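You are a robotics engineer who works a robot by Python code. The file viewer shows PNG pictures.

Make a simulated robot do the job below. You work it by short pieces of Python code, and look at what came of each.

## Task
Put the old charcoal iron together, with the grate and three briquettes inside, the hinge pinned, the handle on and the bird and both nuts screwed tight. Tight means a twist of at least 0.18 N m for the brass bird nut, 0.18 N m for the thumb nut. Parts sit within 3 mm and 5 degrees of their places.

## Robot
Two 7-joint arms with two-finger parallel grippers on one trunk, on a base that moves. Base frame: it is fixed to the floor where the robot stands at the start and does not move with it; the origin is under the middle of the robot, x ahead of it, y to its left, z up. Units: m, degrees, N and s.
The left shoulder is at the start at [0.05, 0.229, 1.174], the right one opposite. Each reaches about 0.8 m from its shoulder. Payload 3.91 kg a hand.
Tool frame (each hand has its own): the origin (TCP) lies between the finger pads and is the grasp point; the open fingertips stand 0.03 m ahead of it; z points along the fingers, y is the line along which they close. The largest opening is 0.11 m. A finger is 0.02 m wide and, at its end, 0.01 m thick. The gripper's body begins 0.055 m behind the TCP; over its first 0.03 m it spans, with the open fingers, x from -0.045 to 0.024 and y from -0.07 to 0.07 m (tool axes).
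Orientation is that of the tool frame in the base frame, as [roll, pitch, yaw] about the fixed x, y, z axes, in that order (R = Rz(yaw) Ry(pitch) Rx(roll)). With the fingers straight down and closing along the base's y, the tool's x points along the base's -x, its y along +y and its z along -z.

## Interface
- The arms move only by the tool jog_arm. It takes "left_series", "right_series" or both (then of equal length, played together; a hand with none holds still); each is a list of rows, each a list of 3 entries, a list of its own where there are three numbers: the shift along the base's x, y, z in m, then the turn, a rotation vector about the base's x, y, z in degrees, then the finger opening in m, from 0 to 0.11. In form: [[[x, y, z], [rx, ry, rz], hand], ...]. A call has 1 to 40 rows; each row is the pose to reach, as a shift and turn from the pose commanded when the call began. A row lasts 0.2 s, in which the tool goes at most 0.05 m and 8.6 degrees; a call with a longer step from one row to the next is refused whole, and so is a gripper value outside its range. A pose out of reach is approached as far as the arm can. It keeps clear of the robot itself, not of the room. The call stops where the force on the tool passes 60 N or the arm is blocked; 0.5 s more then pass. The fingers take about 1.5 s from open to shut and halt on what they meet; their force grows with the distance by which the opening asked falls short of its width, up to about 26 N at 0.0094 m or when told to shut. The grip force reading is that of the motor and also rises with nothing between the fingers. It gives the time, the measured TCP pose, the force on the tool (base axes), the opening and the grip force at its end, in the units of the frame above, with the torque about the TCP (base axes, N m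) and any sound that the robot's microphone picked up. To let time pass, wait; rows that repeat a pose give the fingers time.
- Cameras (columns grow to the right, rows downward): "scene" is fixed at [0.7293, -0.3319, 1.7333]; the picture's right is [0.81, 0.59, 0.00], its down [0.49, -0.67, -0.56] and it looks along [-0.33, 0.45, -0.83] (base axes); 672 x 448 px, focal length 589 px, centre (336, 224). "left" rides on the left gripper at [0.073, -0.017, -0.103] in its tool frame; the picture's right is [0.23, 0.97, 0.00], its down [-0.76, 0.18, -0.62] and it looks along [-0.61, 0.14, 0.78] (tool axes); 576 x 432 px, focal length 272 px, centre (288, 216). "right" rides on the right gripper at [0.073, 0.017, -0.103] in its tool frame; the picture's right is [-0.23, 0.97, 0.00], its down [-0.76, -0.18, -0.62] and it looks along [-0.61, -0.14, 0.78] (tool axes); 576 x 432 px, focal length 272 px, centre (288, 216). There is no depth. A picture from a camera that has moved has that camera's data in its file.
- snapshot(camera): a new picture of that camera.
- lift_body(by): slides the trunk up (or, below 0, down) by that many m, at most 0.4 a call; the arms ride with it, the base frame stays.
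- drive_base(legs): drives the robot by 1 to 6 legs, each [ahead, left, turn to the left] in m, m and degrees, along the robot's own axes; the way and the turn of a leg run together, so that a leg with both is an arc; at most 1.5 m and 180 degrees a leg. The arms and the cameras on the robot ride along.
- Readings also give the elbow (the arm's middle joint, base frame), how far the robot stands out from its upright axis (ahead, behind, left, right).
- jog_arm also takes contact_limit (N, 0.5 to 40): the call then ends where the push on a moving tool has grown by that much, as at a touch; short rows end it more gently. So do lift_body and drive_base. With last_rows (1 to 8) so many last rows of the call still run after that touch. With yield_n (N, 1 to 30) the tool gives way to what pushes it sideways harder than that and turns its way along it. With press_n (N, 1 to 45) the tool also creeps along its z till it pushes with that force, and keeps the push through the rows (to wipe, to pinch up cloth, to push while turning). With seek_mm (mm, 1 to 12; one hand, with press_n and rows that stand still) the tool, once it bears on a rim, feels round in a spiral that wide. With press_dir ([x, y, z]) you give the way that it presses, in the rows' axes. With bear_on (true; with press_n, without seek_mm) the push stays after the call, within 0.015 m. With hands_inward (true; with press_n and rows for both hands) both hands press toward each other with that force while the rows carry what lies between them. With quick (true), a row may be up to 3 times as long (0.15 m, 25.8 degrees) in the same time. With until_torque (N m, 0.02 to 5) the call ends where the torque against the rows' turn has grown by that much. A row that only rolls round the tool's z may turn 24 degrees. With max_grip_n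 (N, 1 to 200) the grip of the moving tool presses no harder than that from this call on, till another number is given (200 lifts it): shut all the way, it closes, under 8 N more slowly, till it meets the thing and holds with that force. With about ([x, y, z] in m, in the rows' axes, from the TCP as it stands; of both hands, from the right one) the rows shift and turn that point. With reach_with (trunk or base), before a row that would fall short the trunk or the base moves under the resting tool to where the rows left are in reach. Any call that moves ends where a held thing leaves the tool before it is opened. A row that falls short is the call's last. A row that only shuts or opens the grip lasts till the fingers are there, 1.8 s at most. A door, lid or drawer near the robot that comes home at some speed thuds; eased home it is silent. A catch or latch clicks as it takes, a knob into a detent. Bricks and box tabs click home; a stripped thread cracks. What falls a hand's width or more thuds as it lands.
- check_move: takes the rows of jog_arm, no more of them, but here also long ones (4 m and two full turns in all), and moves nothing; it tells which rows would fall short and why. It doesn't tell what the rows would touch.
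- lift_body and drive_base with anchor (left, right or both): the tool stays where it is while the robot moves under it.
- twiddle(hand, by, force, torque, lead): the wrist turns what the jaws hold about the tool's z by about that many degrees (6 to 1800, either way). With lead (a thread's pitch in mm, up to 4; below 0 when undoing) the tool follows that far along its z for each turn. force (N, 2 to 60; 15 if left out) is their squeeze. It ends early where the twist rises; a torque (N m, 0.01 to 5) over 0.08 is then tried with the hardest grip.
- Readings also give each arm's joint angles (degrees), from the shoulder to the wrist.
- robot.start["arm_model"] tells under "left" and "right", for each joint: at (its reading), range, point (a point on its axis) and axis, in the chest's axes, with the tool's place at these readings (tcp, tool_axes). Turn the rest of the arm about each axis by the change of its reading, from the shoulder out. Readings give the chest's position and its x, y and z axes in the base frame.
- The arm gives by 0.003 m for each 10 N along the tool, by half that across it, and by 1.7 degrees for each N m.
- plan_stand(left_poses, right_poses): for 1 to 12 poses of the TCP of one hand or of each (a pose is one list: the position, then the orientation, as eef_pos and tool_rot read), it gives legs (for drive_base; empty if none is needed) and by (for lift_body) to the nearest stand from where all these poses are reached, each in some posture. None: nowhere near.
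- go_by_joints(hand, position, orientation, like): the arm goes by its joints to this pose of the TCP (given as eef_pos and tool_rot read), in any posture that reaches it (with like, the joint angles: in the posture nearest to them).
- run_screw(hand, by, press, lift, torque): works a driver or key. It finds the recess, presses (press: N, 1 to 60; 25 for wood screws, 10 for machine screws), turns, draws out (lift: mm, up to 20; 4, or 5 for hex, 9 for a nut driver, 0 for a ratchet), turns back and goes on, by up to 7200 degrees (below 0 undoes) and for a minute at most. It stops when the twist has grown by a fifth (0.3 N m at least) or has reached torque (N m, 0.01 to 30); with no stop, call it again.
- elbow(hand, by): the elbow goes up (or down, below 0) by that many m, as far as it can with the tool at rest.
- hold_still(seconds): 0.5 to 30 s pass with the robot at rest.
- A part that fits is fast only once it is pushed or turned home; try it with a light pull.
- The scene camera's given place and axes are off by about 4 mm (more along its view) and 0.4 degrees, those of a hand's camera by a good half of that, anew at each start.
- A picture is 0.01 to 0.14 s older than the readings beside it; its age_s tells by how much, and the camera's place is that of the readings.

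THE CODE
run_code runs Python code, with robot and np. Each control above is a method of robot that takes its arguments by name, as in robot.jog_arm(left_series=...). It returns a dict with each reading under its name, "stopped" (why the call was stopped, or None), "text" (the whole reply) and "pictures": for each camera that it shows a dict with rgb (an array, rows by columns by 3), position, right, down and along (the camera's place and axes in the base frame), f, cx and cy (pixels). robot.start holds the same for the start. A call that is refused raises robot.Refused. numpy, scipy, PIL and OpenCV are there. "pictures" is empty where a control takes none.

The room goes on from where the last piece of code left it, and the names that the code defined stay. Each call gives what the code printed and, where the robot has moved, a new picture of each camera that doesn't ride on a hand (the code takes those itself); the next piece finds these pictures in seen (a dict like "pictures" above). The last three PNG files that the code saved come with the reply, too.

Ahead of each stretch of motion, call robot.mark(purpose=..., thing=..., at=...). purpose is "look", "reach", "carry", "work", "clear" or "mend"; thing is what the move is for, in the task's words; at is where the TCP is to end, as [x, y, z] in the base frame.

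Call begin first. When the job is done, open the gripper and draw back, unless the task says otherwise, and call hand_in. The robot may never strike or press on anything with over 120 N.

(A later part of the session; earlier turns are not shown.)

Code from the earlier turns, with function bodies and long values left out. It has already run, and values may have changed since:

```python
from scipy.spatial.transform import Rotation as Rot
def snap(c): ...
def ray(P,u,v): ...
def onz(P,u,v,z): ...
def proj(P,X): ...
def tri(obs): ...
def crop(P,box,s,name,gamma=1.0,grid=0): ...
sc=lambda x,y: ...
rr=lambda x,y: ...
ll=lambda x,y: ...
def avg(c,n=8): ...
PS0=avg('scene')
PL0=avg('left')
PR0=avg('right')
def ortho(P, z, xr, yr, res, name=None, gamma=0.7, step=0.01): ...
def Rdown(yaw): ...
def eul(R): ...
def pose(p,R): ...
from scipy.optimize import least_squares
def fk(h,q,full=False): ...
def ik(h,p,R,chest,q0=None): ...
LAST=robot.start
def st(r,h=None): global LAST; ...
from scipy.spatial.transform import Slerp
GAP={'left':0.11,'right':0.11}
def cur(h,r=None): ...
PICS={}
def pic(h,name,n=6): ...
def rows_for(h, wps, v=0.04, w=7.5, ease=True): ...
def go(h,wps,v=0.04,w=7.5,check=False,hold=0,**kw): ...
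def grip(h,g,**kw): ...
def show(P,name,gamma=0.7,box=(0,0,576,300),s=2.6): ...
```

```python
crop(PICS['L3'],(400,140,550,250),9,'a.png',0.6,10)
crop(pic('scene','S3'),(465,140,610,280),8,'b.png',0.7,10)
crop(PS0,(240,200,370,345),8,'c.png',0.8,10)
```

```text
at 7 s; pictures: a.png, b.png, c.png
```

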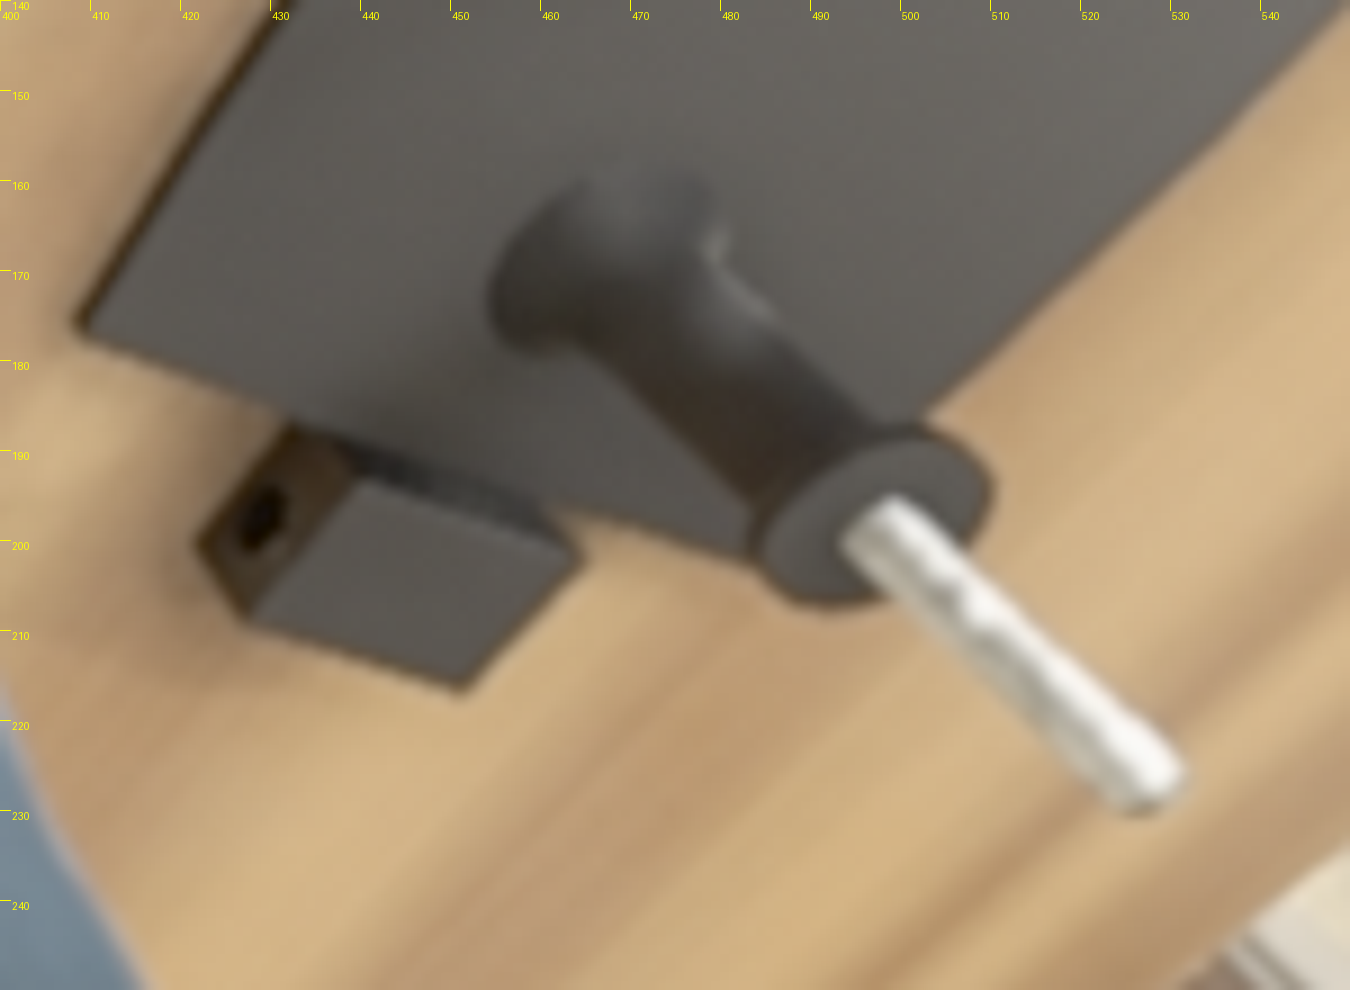

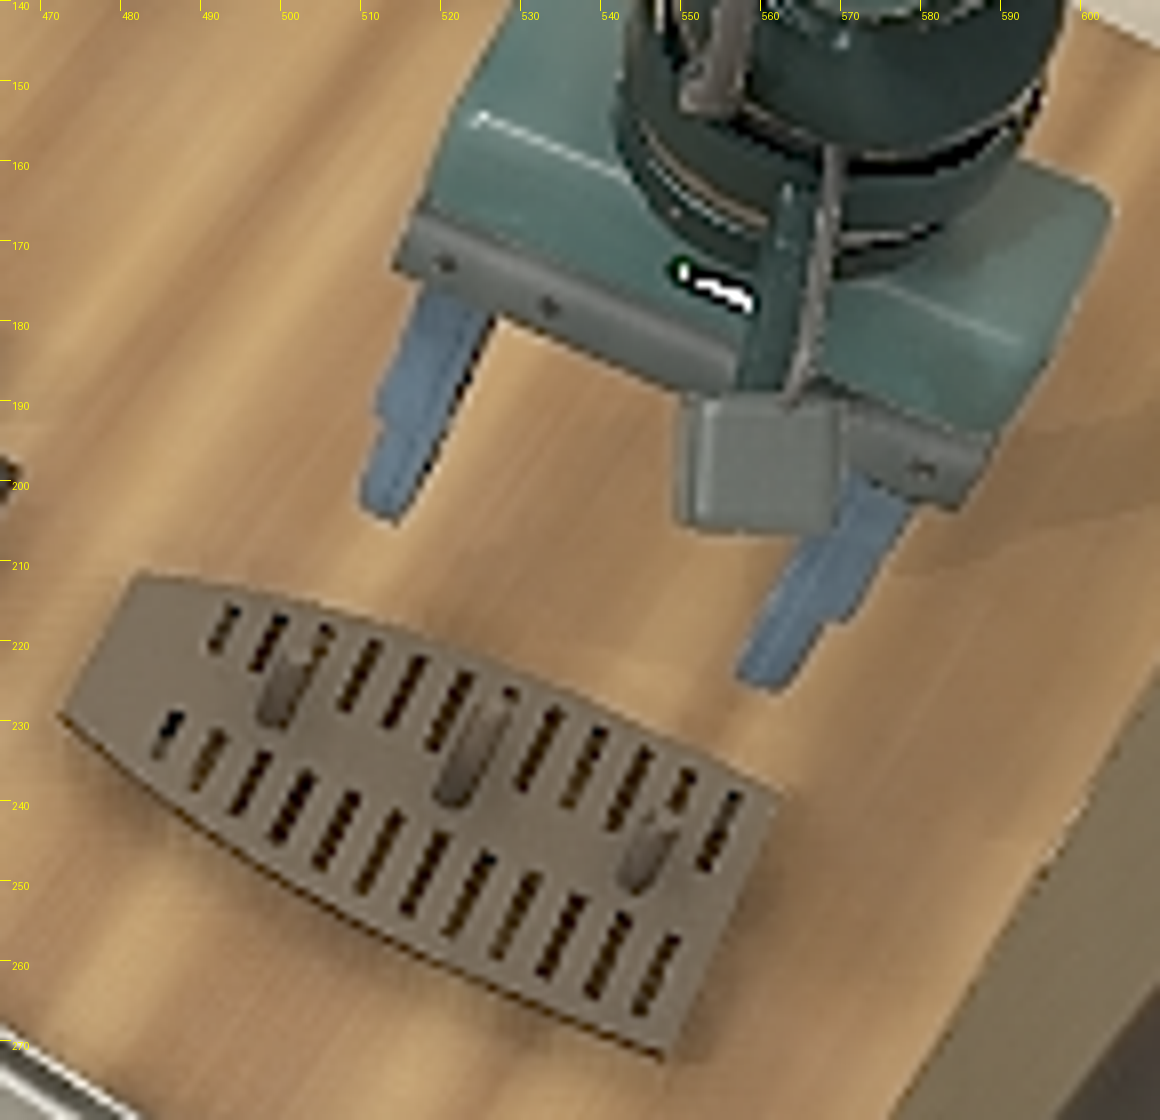

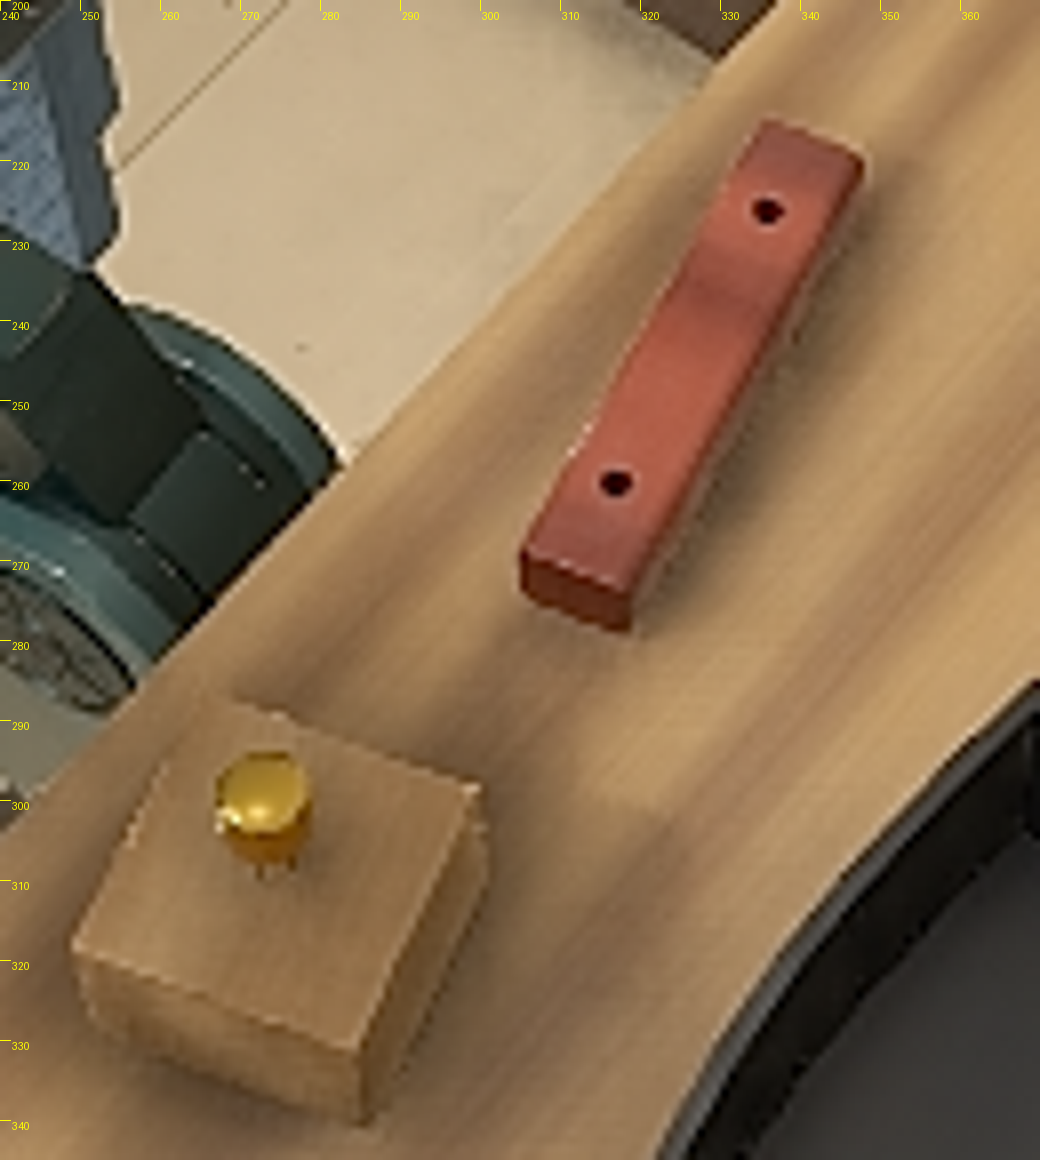

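```python
OBS=[]
def add(pn,box,s,d,w=1.0):
    for k,(x,y) in d.items(): OBS.append((pn,k,box[0]+x/s,box[1]+y/s,w))
add('L2',(40,60),6,{'n2':(130,143),'n1':(671,338),'b1':(1166,590),'b2':(957,745),'b3':(761,839)},2)
add('L2',(130,0),10,{'c1':(822,95),'c2':(158,866),'ci1':(725,80),'ci2':(136,780),'l1fo':(655,268),'l1bo':(833,492),'l1bi':(722,626),'l2fi':(297,703),'l2bi':(475,882),'l2bo':(377,990)})
add('L2',(240,55),6,{'lidhole':(461,225),'lidc1':(1064,709),'lidc2':(728,908),'gn2':(455,864),'gn1':(579,962),'gt2':(32,1154),'st1':(744,696),'lidtip':(343,60)})
add('L3',(200,20),7,{'gt2':(83,60),'gn2':(1457,590),'gn1':(1283,956),'p3':(231,610),'p2':(662,749),'p1':(1059,792),'sA':(167,284),'sB':(1239,592),'sC':(1122,878),'sD':(141,706)})
add('L3',(400,140),9,{'lidc2':(84,336),'st2':(1148,785),'kbo':(245,622),'kbi':(462,696),'kfo':(365,478)})
add('L1',(235,70),5,{'hh1':(533,243),'hh2':(776,123),'n2':(464,894)},2)
add('L1',(235,70),5,{'lidhole':(879,386),'lidc1':(1451,128),'lidc2':(1387,380),'gn2':(1200,527),'gn1':(1336,487),'gt2':(1156,811),'gt1':(1352,760),'st1':(1217,447),'st2':(1506,383),'kbi':(1519,218),'kbo':(1496,299),'blkA':(50,352),'blkB':(158,498),'blkC':(309,410),'ci3':(173,738),'ci1':(570,620),'l2bo':(666,786),'lidtip':(778,409),'pin':(174,427)})
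add('S0',(240,200),8,{'hh1':(616,483),'hh2':(767,210)},2)
add('S0',(240,200),8,{'blkA':(72,944),'blkB':(358,1050),'blkC':(480,788),'pin':(263,793)})
add('S0',(410,250),7,{'b1':(290,203),'b2':(500,353),'b3':(675,521),'n1':(234,647),'n2':(205,1046)},2)
add('S0',(465,140),8,{'gn1':(138,571),'gn2':(59,711),'gt1':(783,793),'gt2':(667,1052),'sA':(656,975),'sB':(168,735),'sC':(224,630),'sD':(719,831)})
add('S0',(465,140),8,{'p1':(297,655),'p2':(490,712),'p3':(664,822)},0.5)
add('S0',(370,155),7,{'lidhole':(185,653),'lidc1':(406,150),'lidc2':(683,305),'st1':(376,290),'st2':(541,102),'kbo':(632,183),'lidtip':(104,751)})
add('S0',(290,265),8,{'c1':(636,160),'c2':(1001,418),'ci1':(636,192),'ci2':(962,424),'ci3':(215,808),'l1fo':(703,163),'l1bo':(760,95),'l1bi':(811,130),'l2fi':(891,297),'l2bi':(948,226),'l2bo':(1004,262)})
add('L0',(130,170),6,{'lidhole':(842,196),'lidtip':(745,175),'lidc1':(1360,202),'st1':(1052,400),'st2':(1279,443),'b1':(736,488),'gn2':(1092,449),'gn1':(1202,457)})
add('L0',(0,0),2,{'hh1':(436.5,310.5),'hh2':(525.5,313.5)})
add('R0',(0,0),2,{'hh1':(882.5,98.5),'hh2':(1030.5,31.5),'lidtip':(968,213.5),'lidhole':(1025,203),'pin':(696.5,180),'blkA':(618,141),'blkB':(660,234),'blkC':(751,187)})
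add('R0',(280,110),5,{'n2':(485,618),'b1':(1084,374),'ci3':(220,372),'gt2':(1327,542)})
# finger tip corners (sx,sy)
FOBS=[('L2',1,-1,181,131.3),('L2',-1,-1,180.7,165),('L2',1,1,388,175.8),('L2',-1,1,373.5,203.5),('L3',1,-1,222.5,141),('L3',1,1,354,169.3),('L3',-1,1,341.5,197.5)]
CAL={'left':np.zeros(6),'right':np.zeros(6),'scene':np.zeros(6)}
def corr(P,c=None):
    c=CAL[P['cam']] if c is None else c
    A=np.array([P['right'],P['down'],P['along']]).T
    U,_,Vt=np.linalg.svd(A);A=U@Vt
    B=A@Rot.from_rotvec(c[3:]).as_matrix();Q=dict(P)
    Q['position']=P['position']+A@c[:3];Q['right'],Q['down'],Q['along']=B.T;return Q
PT={};PCOR={}
def BA(verbose=True,sp=0.0003,sr=0.05):
    global PT
    names=sorted({k for _,k,_,_,_ in OBS if sum(o[1]==k for o in OBS)>=2});ob=[o for o in OBS if o[1] in names]
    pn=sorted({o[0] for o in ob});hp=[p for p in pn if PICS[p]['cam']!='scene']
    X0=np.array([tri([(corr(PICS[p]),u,v) for p,kk,u,v,w in ob if kk==k])[0] for k in names])
    cams=['left','right','scene']
    def un(x): return dict(zip(cams,x[:18].reshape(3,6))),dict(zip(hp,x[18:18+6*len(hp)].reshape(-1,6))),x[18+6*len(hp):-3].reshape(-1,3),x[-3:]
    idx={p:[i for i,o in enumerate(ob) if o[0]==p] for p in pn};ki=np.array([names.index(o[1]) for o in ob]);uv=np.array([o[2:4] for o in ob]);W=np.array([o[4] for o in ob])
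    def f(x,ret=False):
        C,D,X,fg=un(x);res=np.zeros((len(ob),2))
        for p in pn:
            Q=corr(PICS[p],C[PICS[p]['cam']]+D.get(p,0));i=idx[p];res[i]=proj(Q,X[ki[i]])-uv[i]
        fr=[]
        for p,sx,sy,u,v in FOBS:
            P=PICS[p];Q=corr(P,C[P['cam']]);fr.append(proj(Q,P['tp']+P['tR'].apply([sx*(0.01+fg[0]),sy*(P['gap']/2+fg[1]),0.03+fg[2]]))-[u,v])
        if ret: return res,np.array(fr)
        pr=[C[c]/np.r_[[s]*3,[np.radians(a)]*3] for c,s,a in (('left',.002,.25),('right',.002,.25),('scene',.005,.4))]+[D[p]/np.r_[[sp]*3,[np.radians(sr)]*3] for p in hp]
        return np.r_[(res*W[:,None]/0.5).ravel(),np.ravel(fr)/0.6,np.ravel(pr),fg/[0.002,0.0005,0.001]]
    x0=np.r_[np.ravel([CAL[c] for c in cams]),np.zeros(6*len(hp)),X0.ravel(),0,0,0]
    s=least_squares(f,x0,loss='soft_l1',x_scale=0.001,f_scale=1.5);C,D,X,fg=un(s.x);CAL.update(C);PCOR.update(D);PT=dict(zip(names,X))
    res,fr=f(s.x,True);sd=np.sqrt(np.diag(np.linalg.inv(s.jac.T@s.jac)))
    print('rms',res.std(),'fg',fg,'fres',fr.ravel().round(1))
    for i,c in enumerate(cams): print(c,(C[c][:3]*1000).round(2),np.degrees(C[c][3:]).round(2),'sd',(sd[6*i:6*i+3]*1000).round(2),np.degrees(sd[6*i+3:6*i+6]).round(2))
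    for o,r_ in zip(ob,res):
        if np.abs(r_).max()>0.9: print('  out',o[:2],r_.round(1))
    if verbose:
        for k in (names if verbose is True else verbose): print(k,PT[k])
def C_(n): return corr(PICS[n],CAL[PICS[n]['cam']]+PCOR.get(n,0))
BA()
for n in ('L0','L1','L2','L3'):
    P=PICS[n];print(P['tR'].inv().apply(P['position']-P['tp']),P['tR'].inv().apply(P['along']),P['tR'].inv().apply(P['right']),P['f'])
```

```text
rms 0.22604085721243747 fg [-0.0003  0.0008 -0.0003] fres [ 0.3 -0.8  0.9 -0.1 -0.1 -0.5 -0.3 -0.5 -1.2  0.8 -0.   0.8  0.   1.2]
left [-0.07  0.11  0.94] [-0.14  0.17 -0.  ] sd [0.32 0.61 1.05] [0.09 0.09 0.09]
right [0.82 1.62 1.72] [-0.19 -0.02  0.2 ] sd [1.09 1.33 1.4 ] [0.18 0.15 0.15]
scene [-0.52  0.9   1.33] [-0.13 -0.18 -0.07] sd [2.81 3.17 2.02] [0.18 0.16 0.13]
  out ('R0', 'b1') [-1.1  0.5]
b1 [0.6107 0.1413 0.8975]
b2 [0.668  0.1357 0.8979]
b3 [0.7182 0.1224 0.8974]
blkA [ 0.3936 -0.1018  0.8995]
blkB [ 0.4515 -0.0862  0.8991]
blkC [ 0.4362 -0.0295  0.899 ]
c1 [0.5174 0.0426 0.9243]
c2 [0.6032 0.038  0.9243]
ci1 [0.522  0.0371 0.9244]
ci2 [0.5982 0.033  0.9243]
ci3 [ 0.5307 -0.1084  0.9255]
gn1 [0.5826 0.3086 0.8697]
gn2 [0.5869 0.2656 0.8695]
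gt1 [0.7237 0.3385 0.8699]
gt2 [0.731  0.2641 0.8694]
hh1 [0.4103 0.0491 0.8827]
hh2 [0.3959 0.1224 0.8833]
kbi [0.4921 0.3416 0.8767]
kbo [0.5189 0.3412 0.8757]
l1bi [0.546  0.0602 0.9415]
l1bo [0.5329 0.0603 0.9405]
l1fo [0.5319 0.0427 0.9389]
l2bi [0.5768 0.0582 0.94  ]
l2bo [0.5896 0.0575 0.941 ]
l2fi [0.5765 0.0409 0.9386]
lidc1 [0.4624 0.3232 0.8653]
lidc2 [0.5471 0.3213 0.865 ]
lidhole [0.5    0.1561 0.865 ]
lidtip [0.4991 0.1221 0.8635]
n1 [0.6529 0.0514 0.8725]
n2 [ 0.6928 -0.029   0.8726]
p1 [0.6253 0.2912 0.8936]
p2 [0.6655 0.2966 0.9013]
p3 [0.7072 0.2995 0.8926]
pin [ 0.4152 -0.0657  0.9314]
sA [0.7206 0.279  0.8715]
sB [0.6093 0.2727 0.8714]
sC [0.6059 0.3051 0.8709]
sD [0.7165 0.3198 0.8717]
st1 [0.5027 0.2242 0.9431]
st2 [0.5042 0.2981 0.943 ]
[ 0.0731 -0.0183 -0.1027] [-0.6052  0.1426  0.7833] [0.2295 0.9733 0.    ] 271.9
[ 0.0723 -0.0166 -0.1007] [-0.6068  0.1399  0.7825] [0.2269 0.9739 0.0018] 271.9
[ 0.0722 -0.0162 -0.103 ] [-0.606   0.1411  0.7829] [0.2271 0.9739 0.0004] 271.9
[ 0.0731 -0.0163 -0.1016] [-0.6073  0.1417  0.7818] [ 0.2258  0.9742 -0.0012] 271.9
at 7 s; pictures: none, as the robot has not moved
```

```python
def camtool(h):
    s=1 if h=='left' else -1
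    al=np.array([-0.6063,0.1413*s,0.7826]);al/=np.linalg.norm(al);ri=np.array([0.227*s,0.9739,0]);ri-=al*(ri@al);ri/=np.linalg.norm(ri)
    return np.array([0.0728,-0.017*s,-0.1027]),np.array([ri,np.cross(al,ri),al]).T
def tcp_of(P):
    c,A=camtool(P['cam']);R=Rot.from_matrix(np.array([P['right'],P['down'],P['along']]).T@A.T);return P['position']-R.apply(c),R
for n in ('L0','L1','L2','L3','R0'):
    p,R=tcp_of(PICS[n]);print(n,p,np.round(eul(R),2),PICS[n]['tp'],np.round(eul(PICS[n]['tR']),2))
print(tcp_of(PICS['L2'])[0]-tcp_of(PICS['L1'])[0],np.array([0.52,0.13,1.08])-PICS['L1']['tp'])
print(tcp_of(PICS['L3'])[0]-tcp_of(PICS['L2'])[0],np.array([0.668,0.307,0.975])-PICS['L2']['tp'])
for i in range(3): print(snap('left')['position'])
```

```text
L0 [0.2557 0.1337 1.2005] [-179.79    0.04 -179.85] [0.2562 0.1348 1.2006] [-179.8    0.1  180. ]
L1 [ 0.32   -0.01    1.1995] [-179.81    0.04  150.09] [ 0.3194 -0.0099  1.2015] [-179.9    0.   150.1]
L2 [0.5205 0.1304 1.0782] [ 179.93    0.08 -144.89] [0.5205 0.1294 1.078 ] [ 179.9    0.1 -144.9]
L3 [0.6675 0.3057 0.9758] [-179.99    0.06  -85.27] [0.6682 0.3059 0.9768] [-179.9    0.   -85.2]
R0 [ 0.3957 -0.1286  1.1413] [179.99  -0.03 179.82] [ 0.3963 -0.1282  1.1418] [179.9   0.  179.9]
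[ 0.2006  0.1404 -0.1213] [ 0.2006  0.1399 -0.1215]
[ 0.147   0.1753 -0.1025] [ 0.1475  0.1776 -0.103 ]
[0.6904 0.2344 1.0784]
[0.6904 0.2344 1.0784]
[0.6904 0.2344 1.0784]
at 7 s; pictures: none, as the robot has not moved
```

```python
def cur(h,r=None):
    P=dict(snap(h));P['cam']=h;return tcp_of(P)
for n,P in PICS.items():
    if P['cam']!='scene': P['tp'],P['tR']=tcp_of(P)
def st(r,h=None):
    global LAST;LAST=r
    for hh in ([h] if h else ['left','right']):
        p,R=cur(hh)
        print(hh,'pos',p,'rot',np.round(eul(R),2),'F',r[hh+'_force'],'M',r[hh+'_moment'],'gap',r[hh+'_finger_gap'],'grip',r[hh+'_gripper_force'],'q',r[hh+'_joint angles'])
    print('  t',r['t'],'stopped:',r['stopped'])
    for l in r['text'].split('\n'):
        if not l.startswith(('t:','trunk','robot x','stands','chest')) and not any(l.startswith(a+b+':') for a in ('left_','right_') for b in ('eef_pos','tool_rot','force','moment','finger_gap','gripper_force','joint angles','elbow')): print('  >',l)
    return r
robot.mark(purpose='reach',thing='grate',at=[0.666,0.2953,0.906])
go('left',[([0.6663,0.2963,0.945],Rdown(95.7),0.028),([0.666,0.2953,0.906],Rdown(95.7),0.028)],v=0.012)
show(pic('left','L4'),'a.png')
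crop(PICS['L4'],(160,30,470,240),5,'b.png',0.8,10)
```

```text
left pos [0.6659 0.2956 0.9063] rot [-179.9     0.01  -84.37] F [0.0, -0.8, -0.7] M [0.0, 0.0, 0.01] gap 0.0279 grip 0.1 q [106.5, 80.9, -124.1, 78.9, -84.0, 73.0, -57.9]
  t 8.3 stopped: None
  > left joints allow a turn about the tool's z of: [110.0, -230.0]
at 8 s; pictures: scene, a.png, b.png
```

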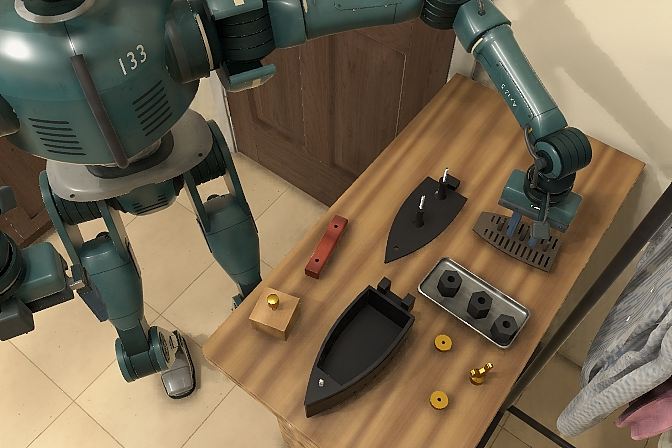

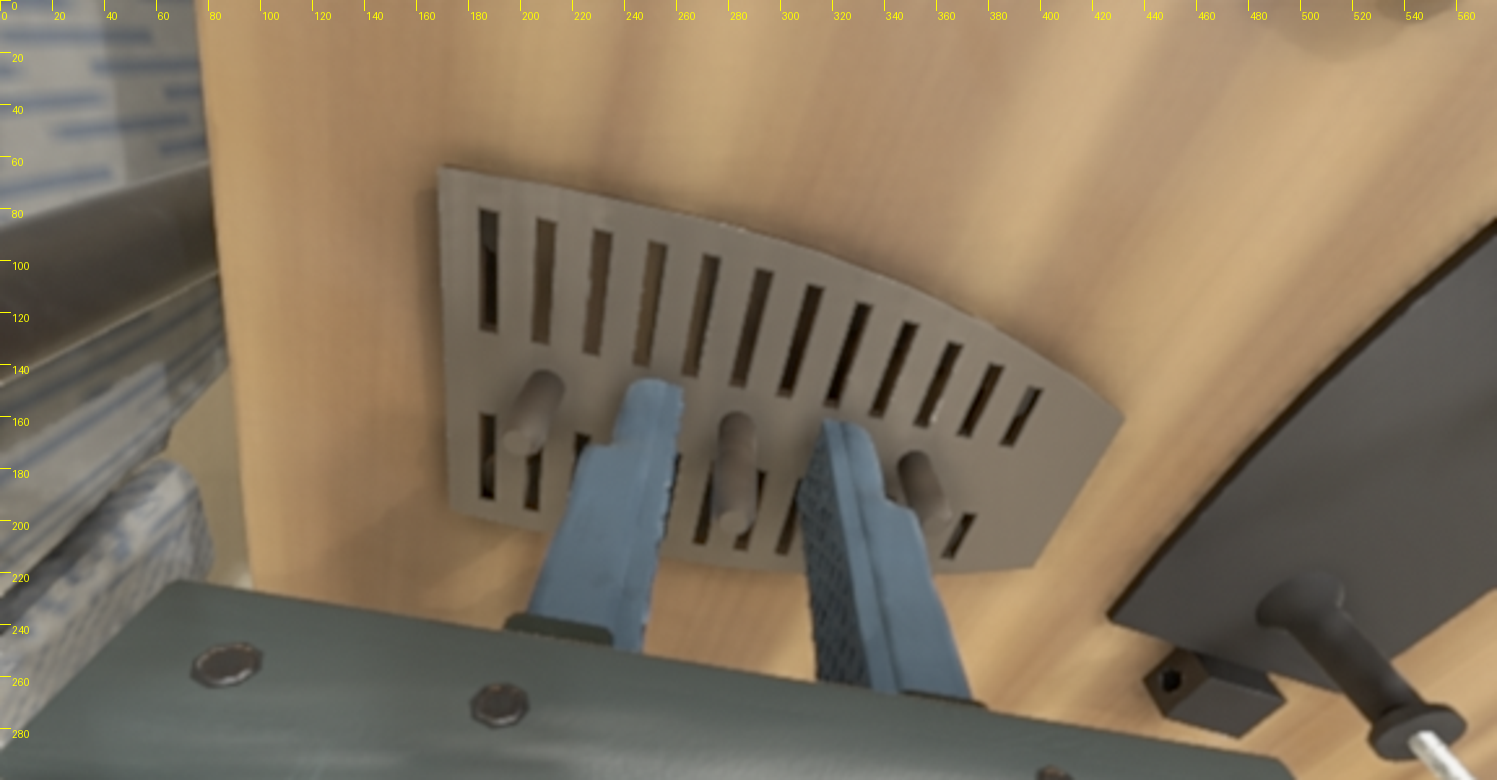

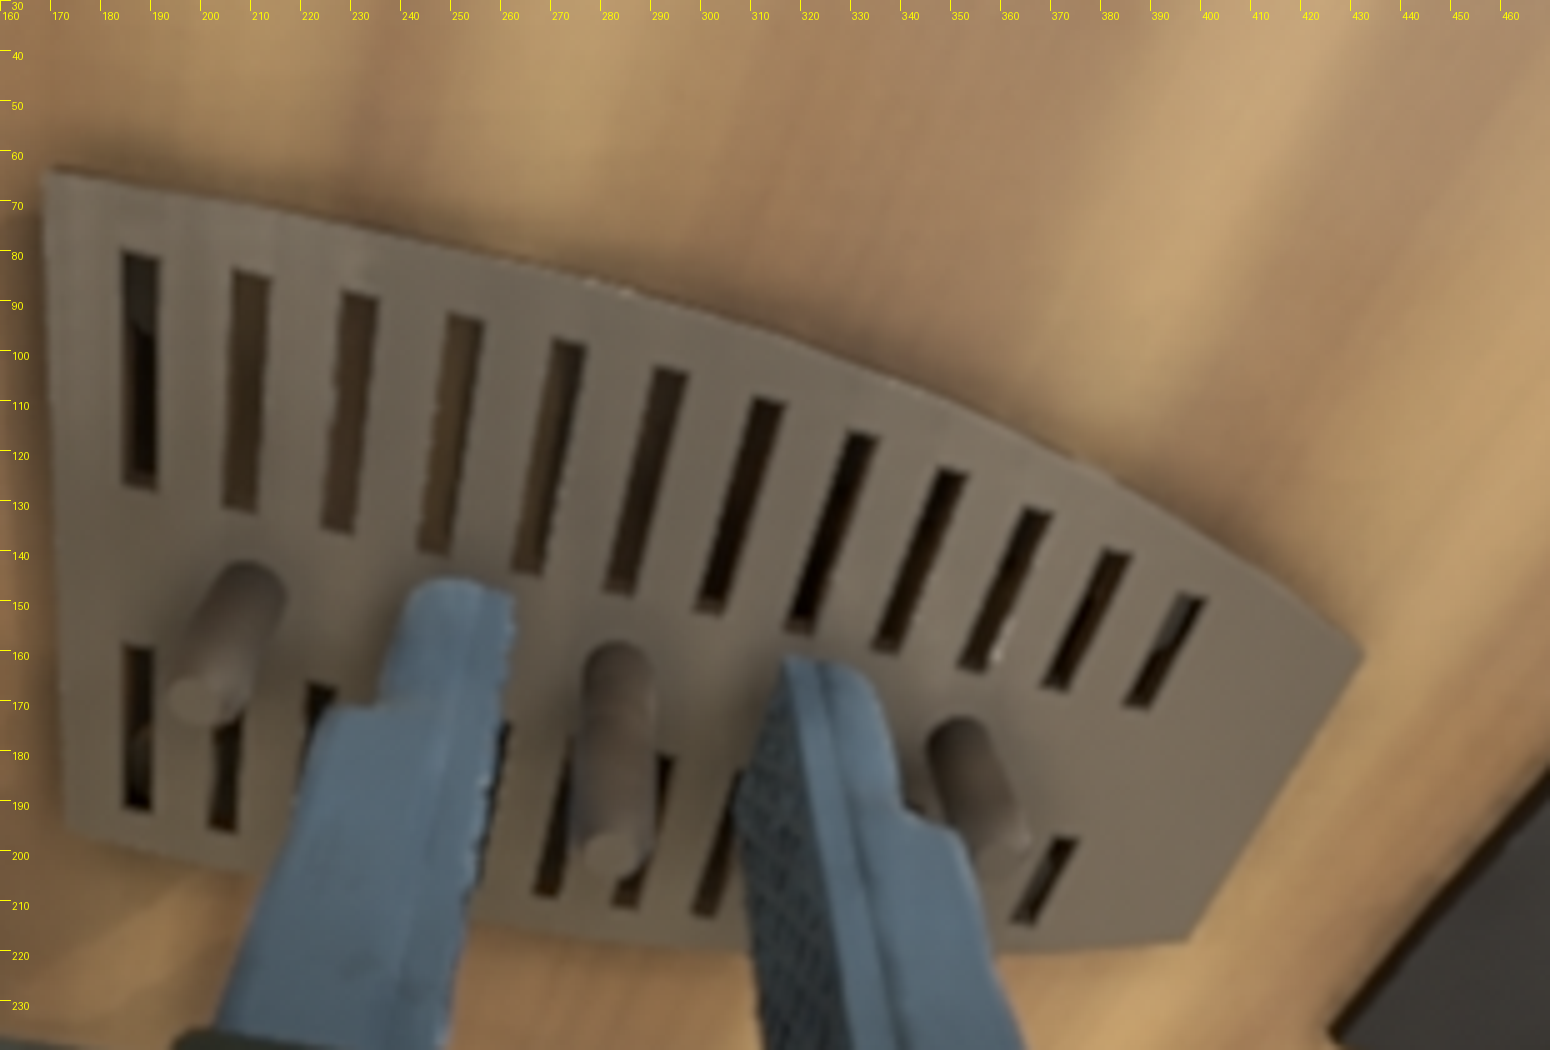

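```python
def pic(h,name,n=6):
    ps=[snap(h) for i in range(n)]
    P=dict(ps[-1]);P['rgb']=np.mean([p['rgb'] for p in ps[1:]],0);P['cam']=h
    if h!='scene': P['tp'],P['tR']=tcp_of(P);P['gap']=LAST[h+'_finger_gap']
    PICS[name]=P;return P
add('L4',(160,30),5,{'gt2':(42,168),'gn2':(1367,655),'gn1':(1187,941),'gt1':(67,831),'p3':(194,701),'p2':(612,856),'sA':(140,370),'sB':(1165,652),'sC':(1044,881),'sD':(138,728)})
add('L4',(0,0),2.6,{'lidc2':(1111,622),'kbi':(1239,739),'kbo':(1153,709)},0.7)
FOBS+=[('L4',1,-1,160+516/5,30+596/5),('L4',1,1,160+786/5,30+654/5),('L4',-1,1,160+733/5,30+800/5)]
BA(['p1','p2','p3','gn1','gn2','gt1','gt2','sA','sB','sC','sD'])
# clothes rack pole (vertical): intersect two bearings
o1,d1=ray(PS0,600,288);o2,d2=ray(PICS['L3'],60,80)
t=np.linalg.solve(np.array([d1[:2],-d2[:2]]).T,(o2-o1)[:2]);print('pole',o1[:2]+t[0]*d1[:2])
print(PICS['L4']['tR'].inv().apply(PT['p2']-PICS['L4']['tp']))
grip('left',0.0)
pic('left','L5')
robot.mark(purpose='carry',thing='grate',at=[0.5567,-0.028,0.915])
W=[([0.666,0.293,0.96],Rdown(95.7)),([0.65,0.25,1.01],Rdown(107)),([0.565,0.0,1.01],Rdown(170)),([0.5567,-0.028,0.982],Rdown(176.9))]
go('left',W,check=True)
```

```text
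rms 0.3085493496536858 fg [-0.0004  0.0006 -0.0004] fres [ 0.3  0.2  0.9  0.2 -0.2  0.6 -0.2  0.1 -0.4 -0.7 -0.1 -0.3  0.1 -0.2 -0.3  0.  -0.3  0.2  0.5  0.4]
left [0.66 0.44 1.68] [-0.12  0.15 -0.11] sd [0.26 0.61 0.94] [0.08 0.08 0.09]
right [1.41 1.74 2.29] [-0.2  -0.01  0.14] sd [1.1  1.35 1.4 ] [0.18 0.14 0.14]
scene [ 0.66 -0.82  1.42] [-0.24 -0.22 -0.09] sd [2.71 3.18 2.03] [0.18 0.16 0.12]
  out ('L3', 'kbo') [-1.7 -0.3]
  out ('R0', 'b1') [-1.1  0.4]
  out ('L4', 'kbo') [2.1 1.7]
p1 [0.6257 0.2919 0.8929]
p2 [0.6665 0.2956 0.9057]
p3 [0.7074 0.3    0.8931]
gn1 [0.5828 0.3093 0.8688]
gn2 [0.5872 0.2665 0.8689]
gt1 [0.7241 0.3395 0.8685]
gt2 [0.7316 0.265  0.8686]
sA [0.7213 0.28   0.8694]
sB [0.6095 0.2734 0.8702]
sC [0.6064 0.3059 0.8701]
sD [0.7172 0.3215 0.8688]
pole [0.8189 0.3188]
[ 0.     -0.0006  0.0006]
left pos [0.6657 0.2957 0.9063] rot [-179.99    0.02  -84.36] F [0.1, 0.5, -0.2] M [0.01, 0.08, 0.01] gap 0.0078 grip 26.0 q [106.5, 80.9, -124.1, 78.8, -83.9, 73.1, -58.0]
  t 9.1 stopped: None
  > left_mean force: [0.25, -0.19, 0.04]
  > right_mean force: [0.0, 0.18, 0.03]
  > left joints allow a turn about the tool's z of: [110.0, -230.0]
14 every row is in reach
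at 9 s; pictures: scene
```

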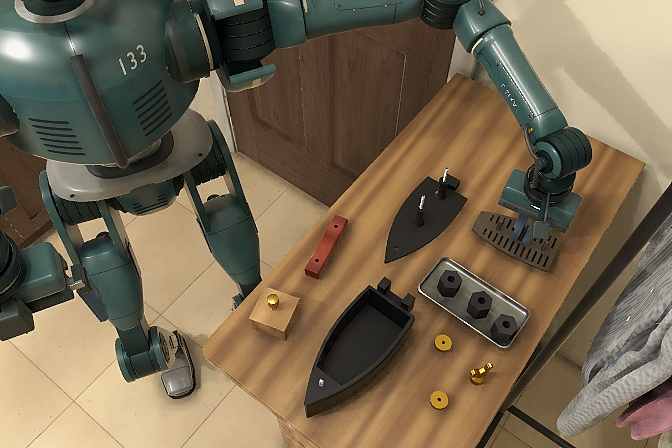

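```python
OBS[:]=[o for o in OBS if not (o[0]=='L4' and o[1]=='kbo')]
go('left',[([0.666,0.293,0.96],Rdown(95.7)),([0.65,0.25,1.005],Rdown(110)),([0.60,0.13,1.012],Rdown(150))],v=0.03)
show(pic('left','L6'),'a.png',0.6)
go('left',[([0.56,-0.018,1.012],Rdown(175)),([0.5567,-0.028,0.992],Rdown(176.9))],v=0.03)
show(pic('left','L7'),'b.png',0.6)
crop(pic('scene','S7'),(290,245,450,425),6,'c.png',0.6,10)
```

```text
left pos [0.5998 0.1315 1.0124] rot [-179.76   -0.11  -29.67] F [-0.5, 0.0, -2.5] M [0.04, -0.01, -0.02] gap 0.0078 grip 25.9 q [116.8, 72.4, -116.6, 102.6, -82.8, 87.4, 28.5]
  t 11.8 stopped: None
  > left joints allow a turn about the tool's z of: [200.0, -140.0]
left pos [ 0.5563 -0.0269  0.991 ] rot [-179.88    0.     -3.08] F [0.1, -0.2, -2.8] M [-0.01, -0.04, -0.06] gap 0.0078 grip 26.1 q [109.2, 47.9, -114.3, 101.0, -79.2, 78.4, 76.3]
  t 13.6 stopped: None
  > left joints allow a turn about the tool's z of: [250.0, -100.0]
at 14 s; pictures: scene, a.png, b.png, c.png
```

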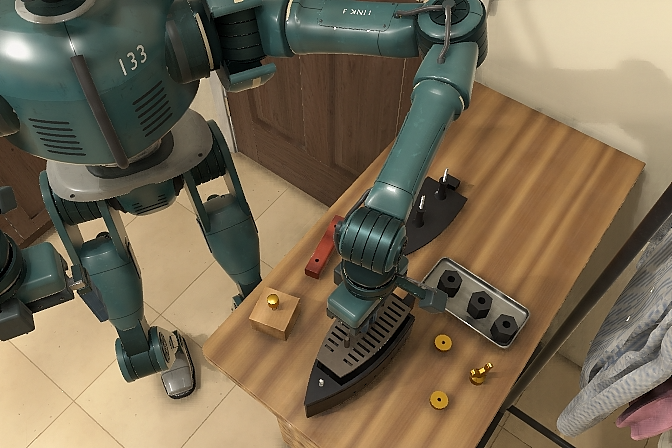

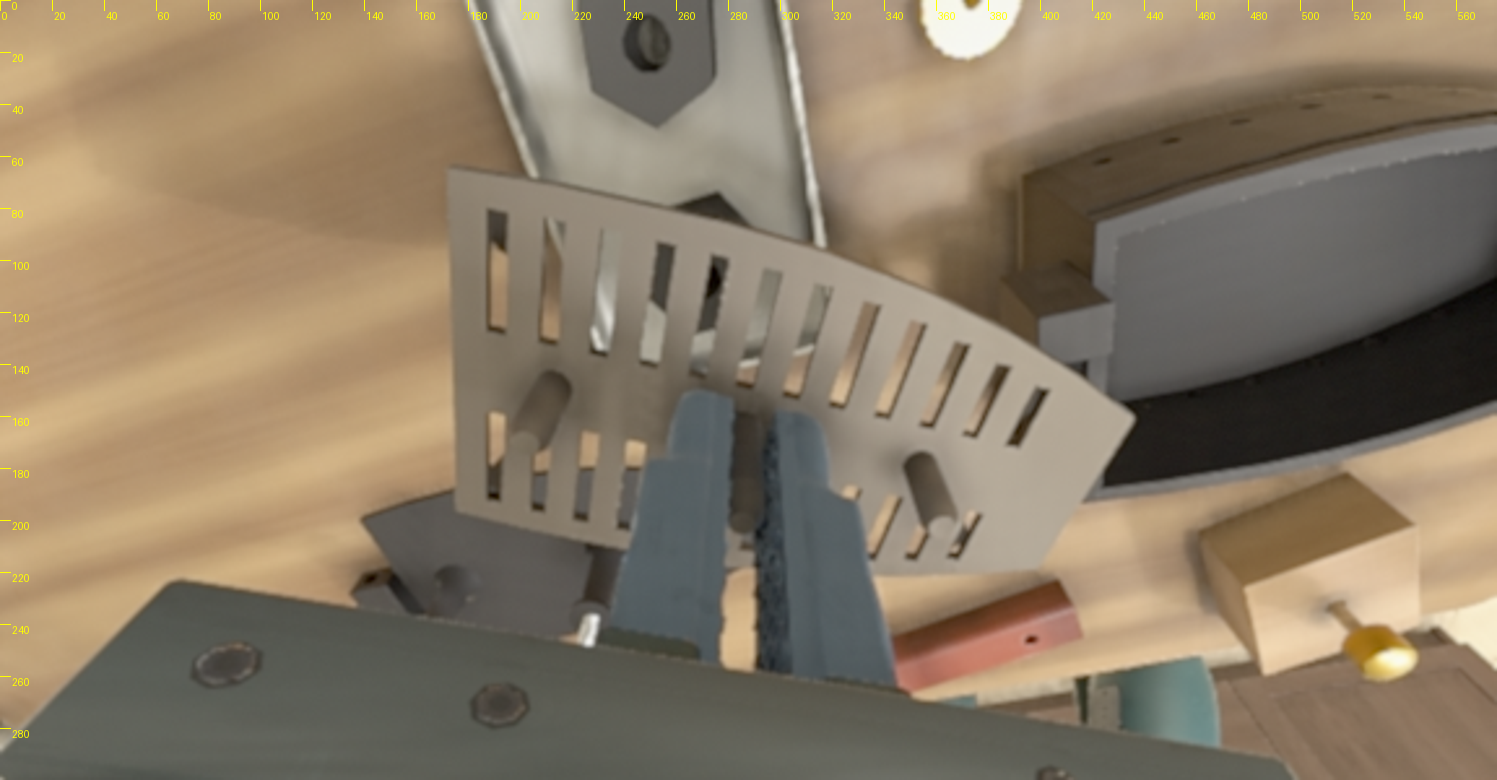

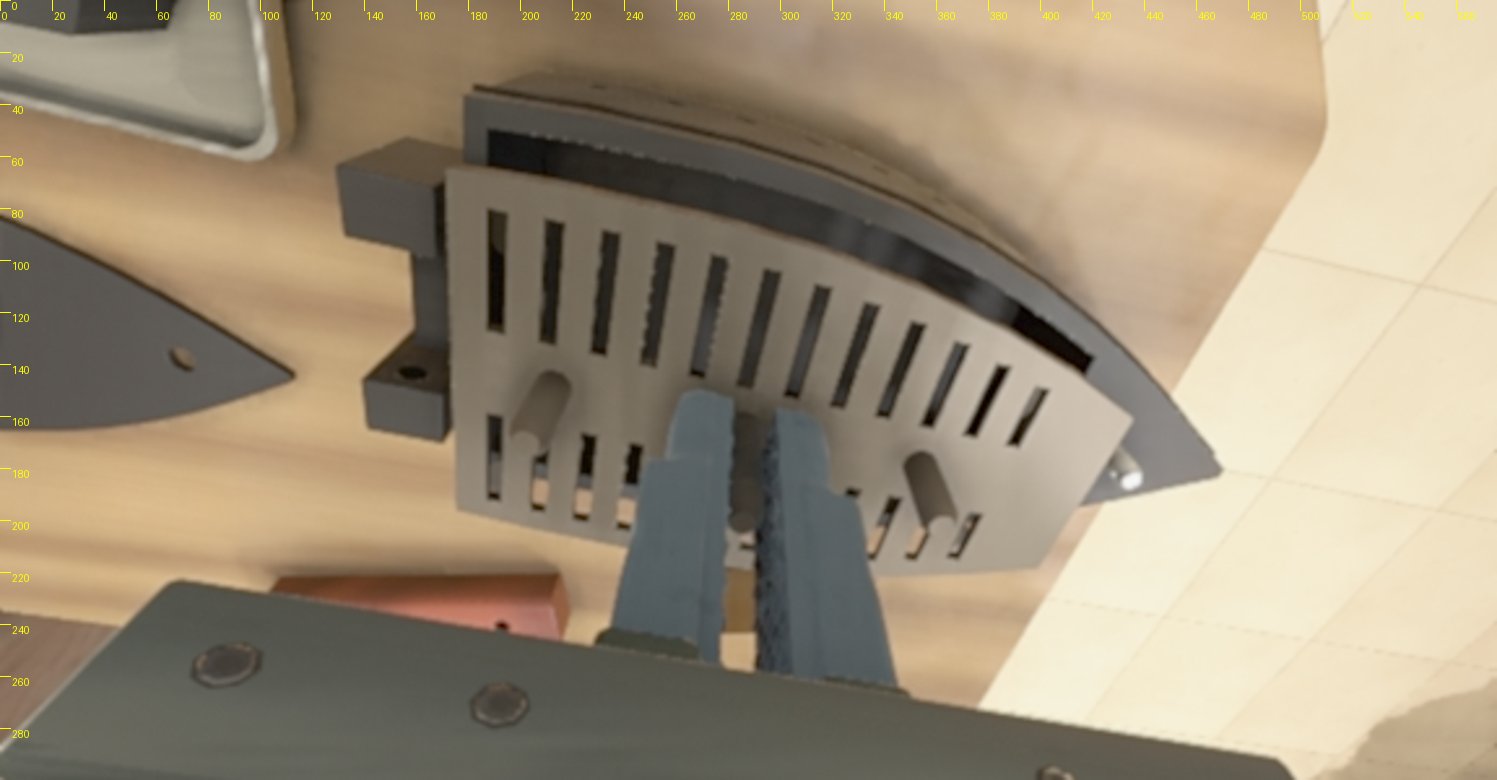

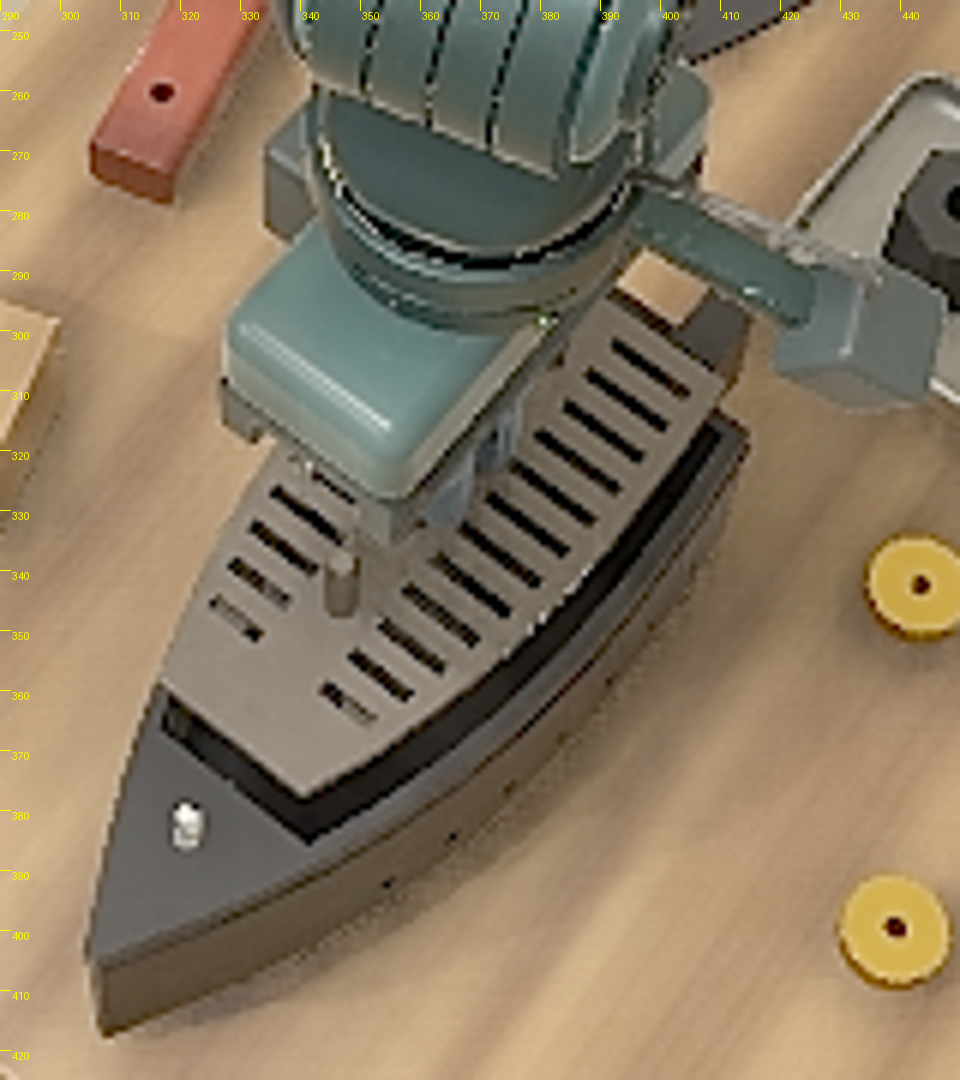

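```python
crop(PICS['L7'],(55,20,235,210),7,'a.png',0.6,10)
crop(PICS['L7'],(340,110,480,230),9,'b.png',0.6,10)
crop(PICS['L6'],(375,55,560,270),6,'c.png',0.6,10)
```

```text
at 14 s; pictures: a.png, b.png, c.png
```

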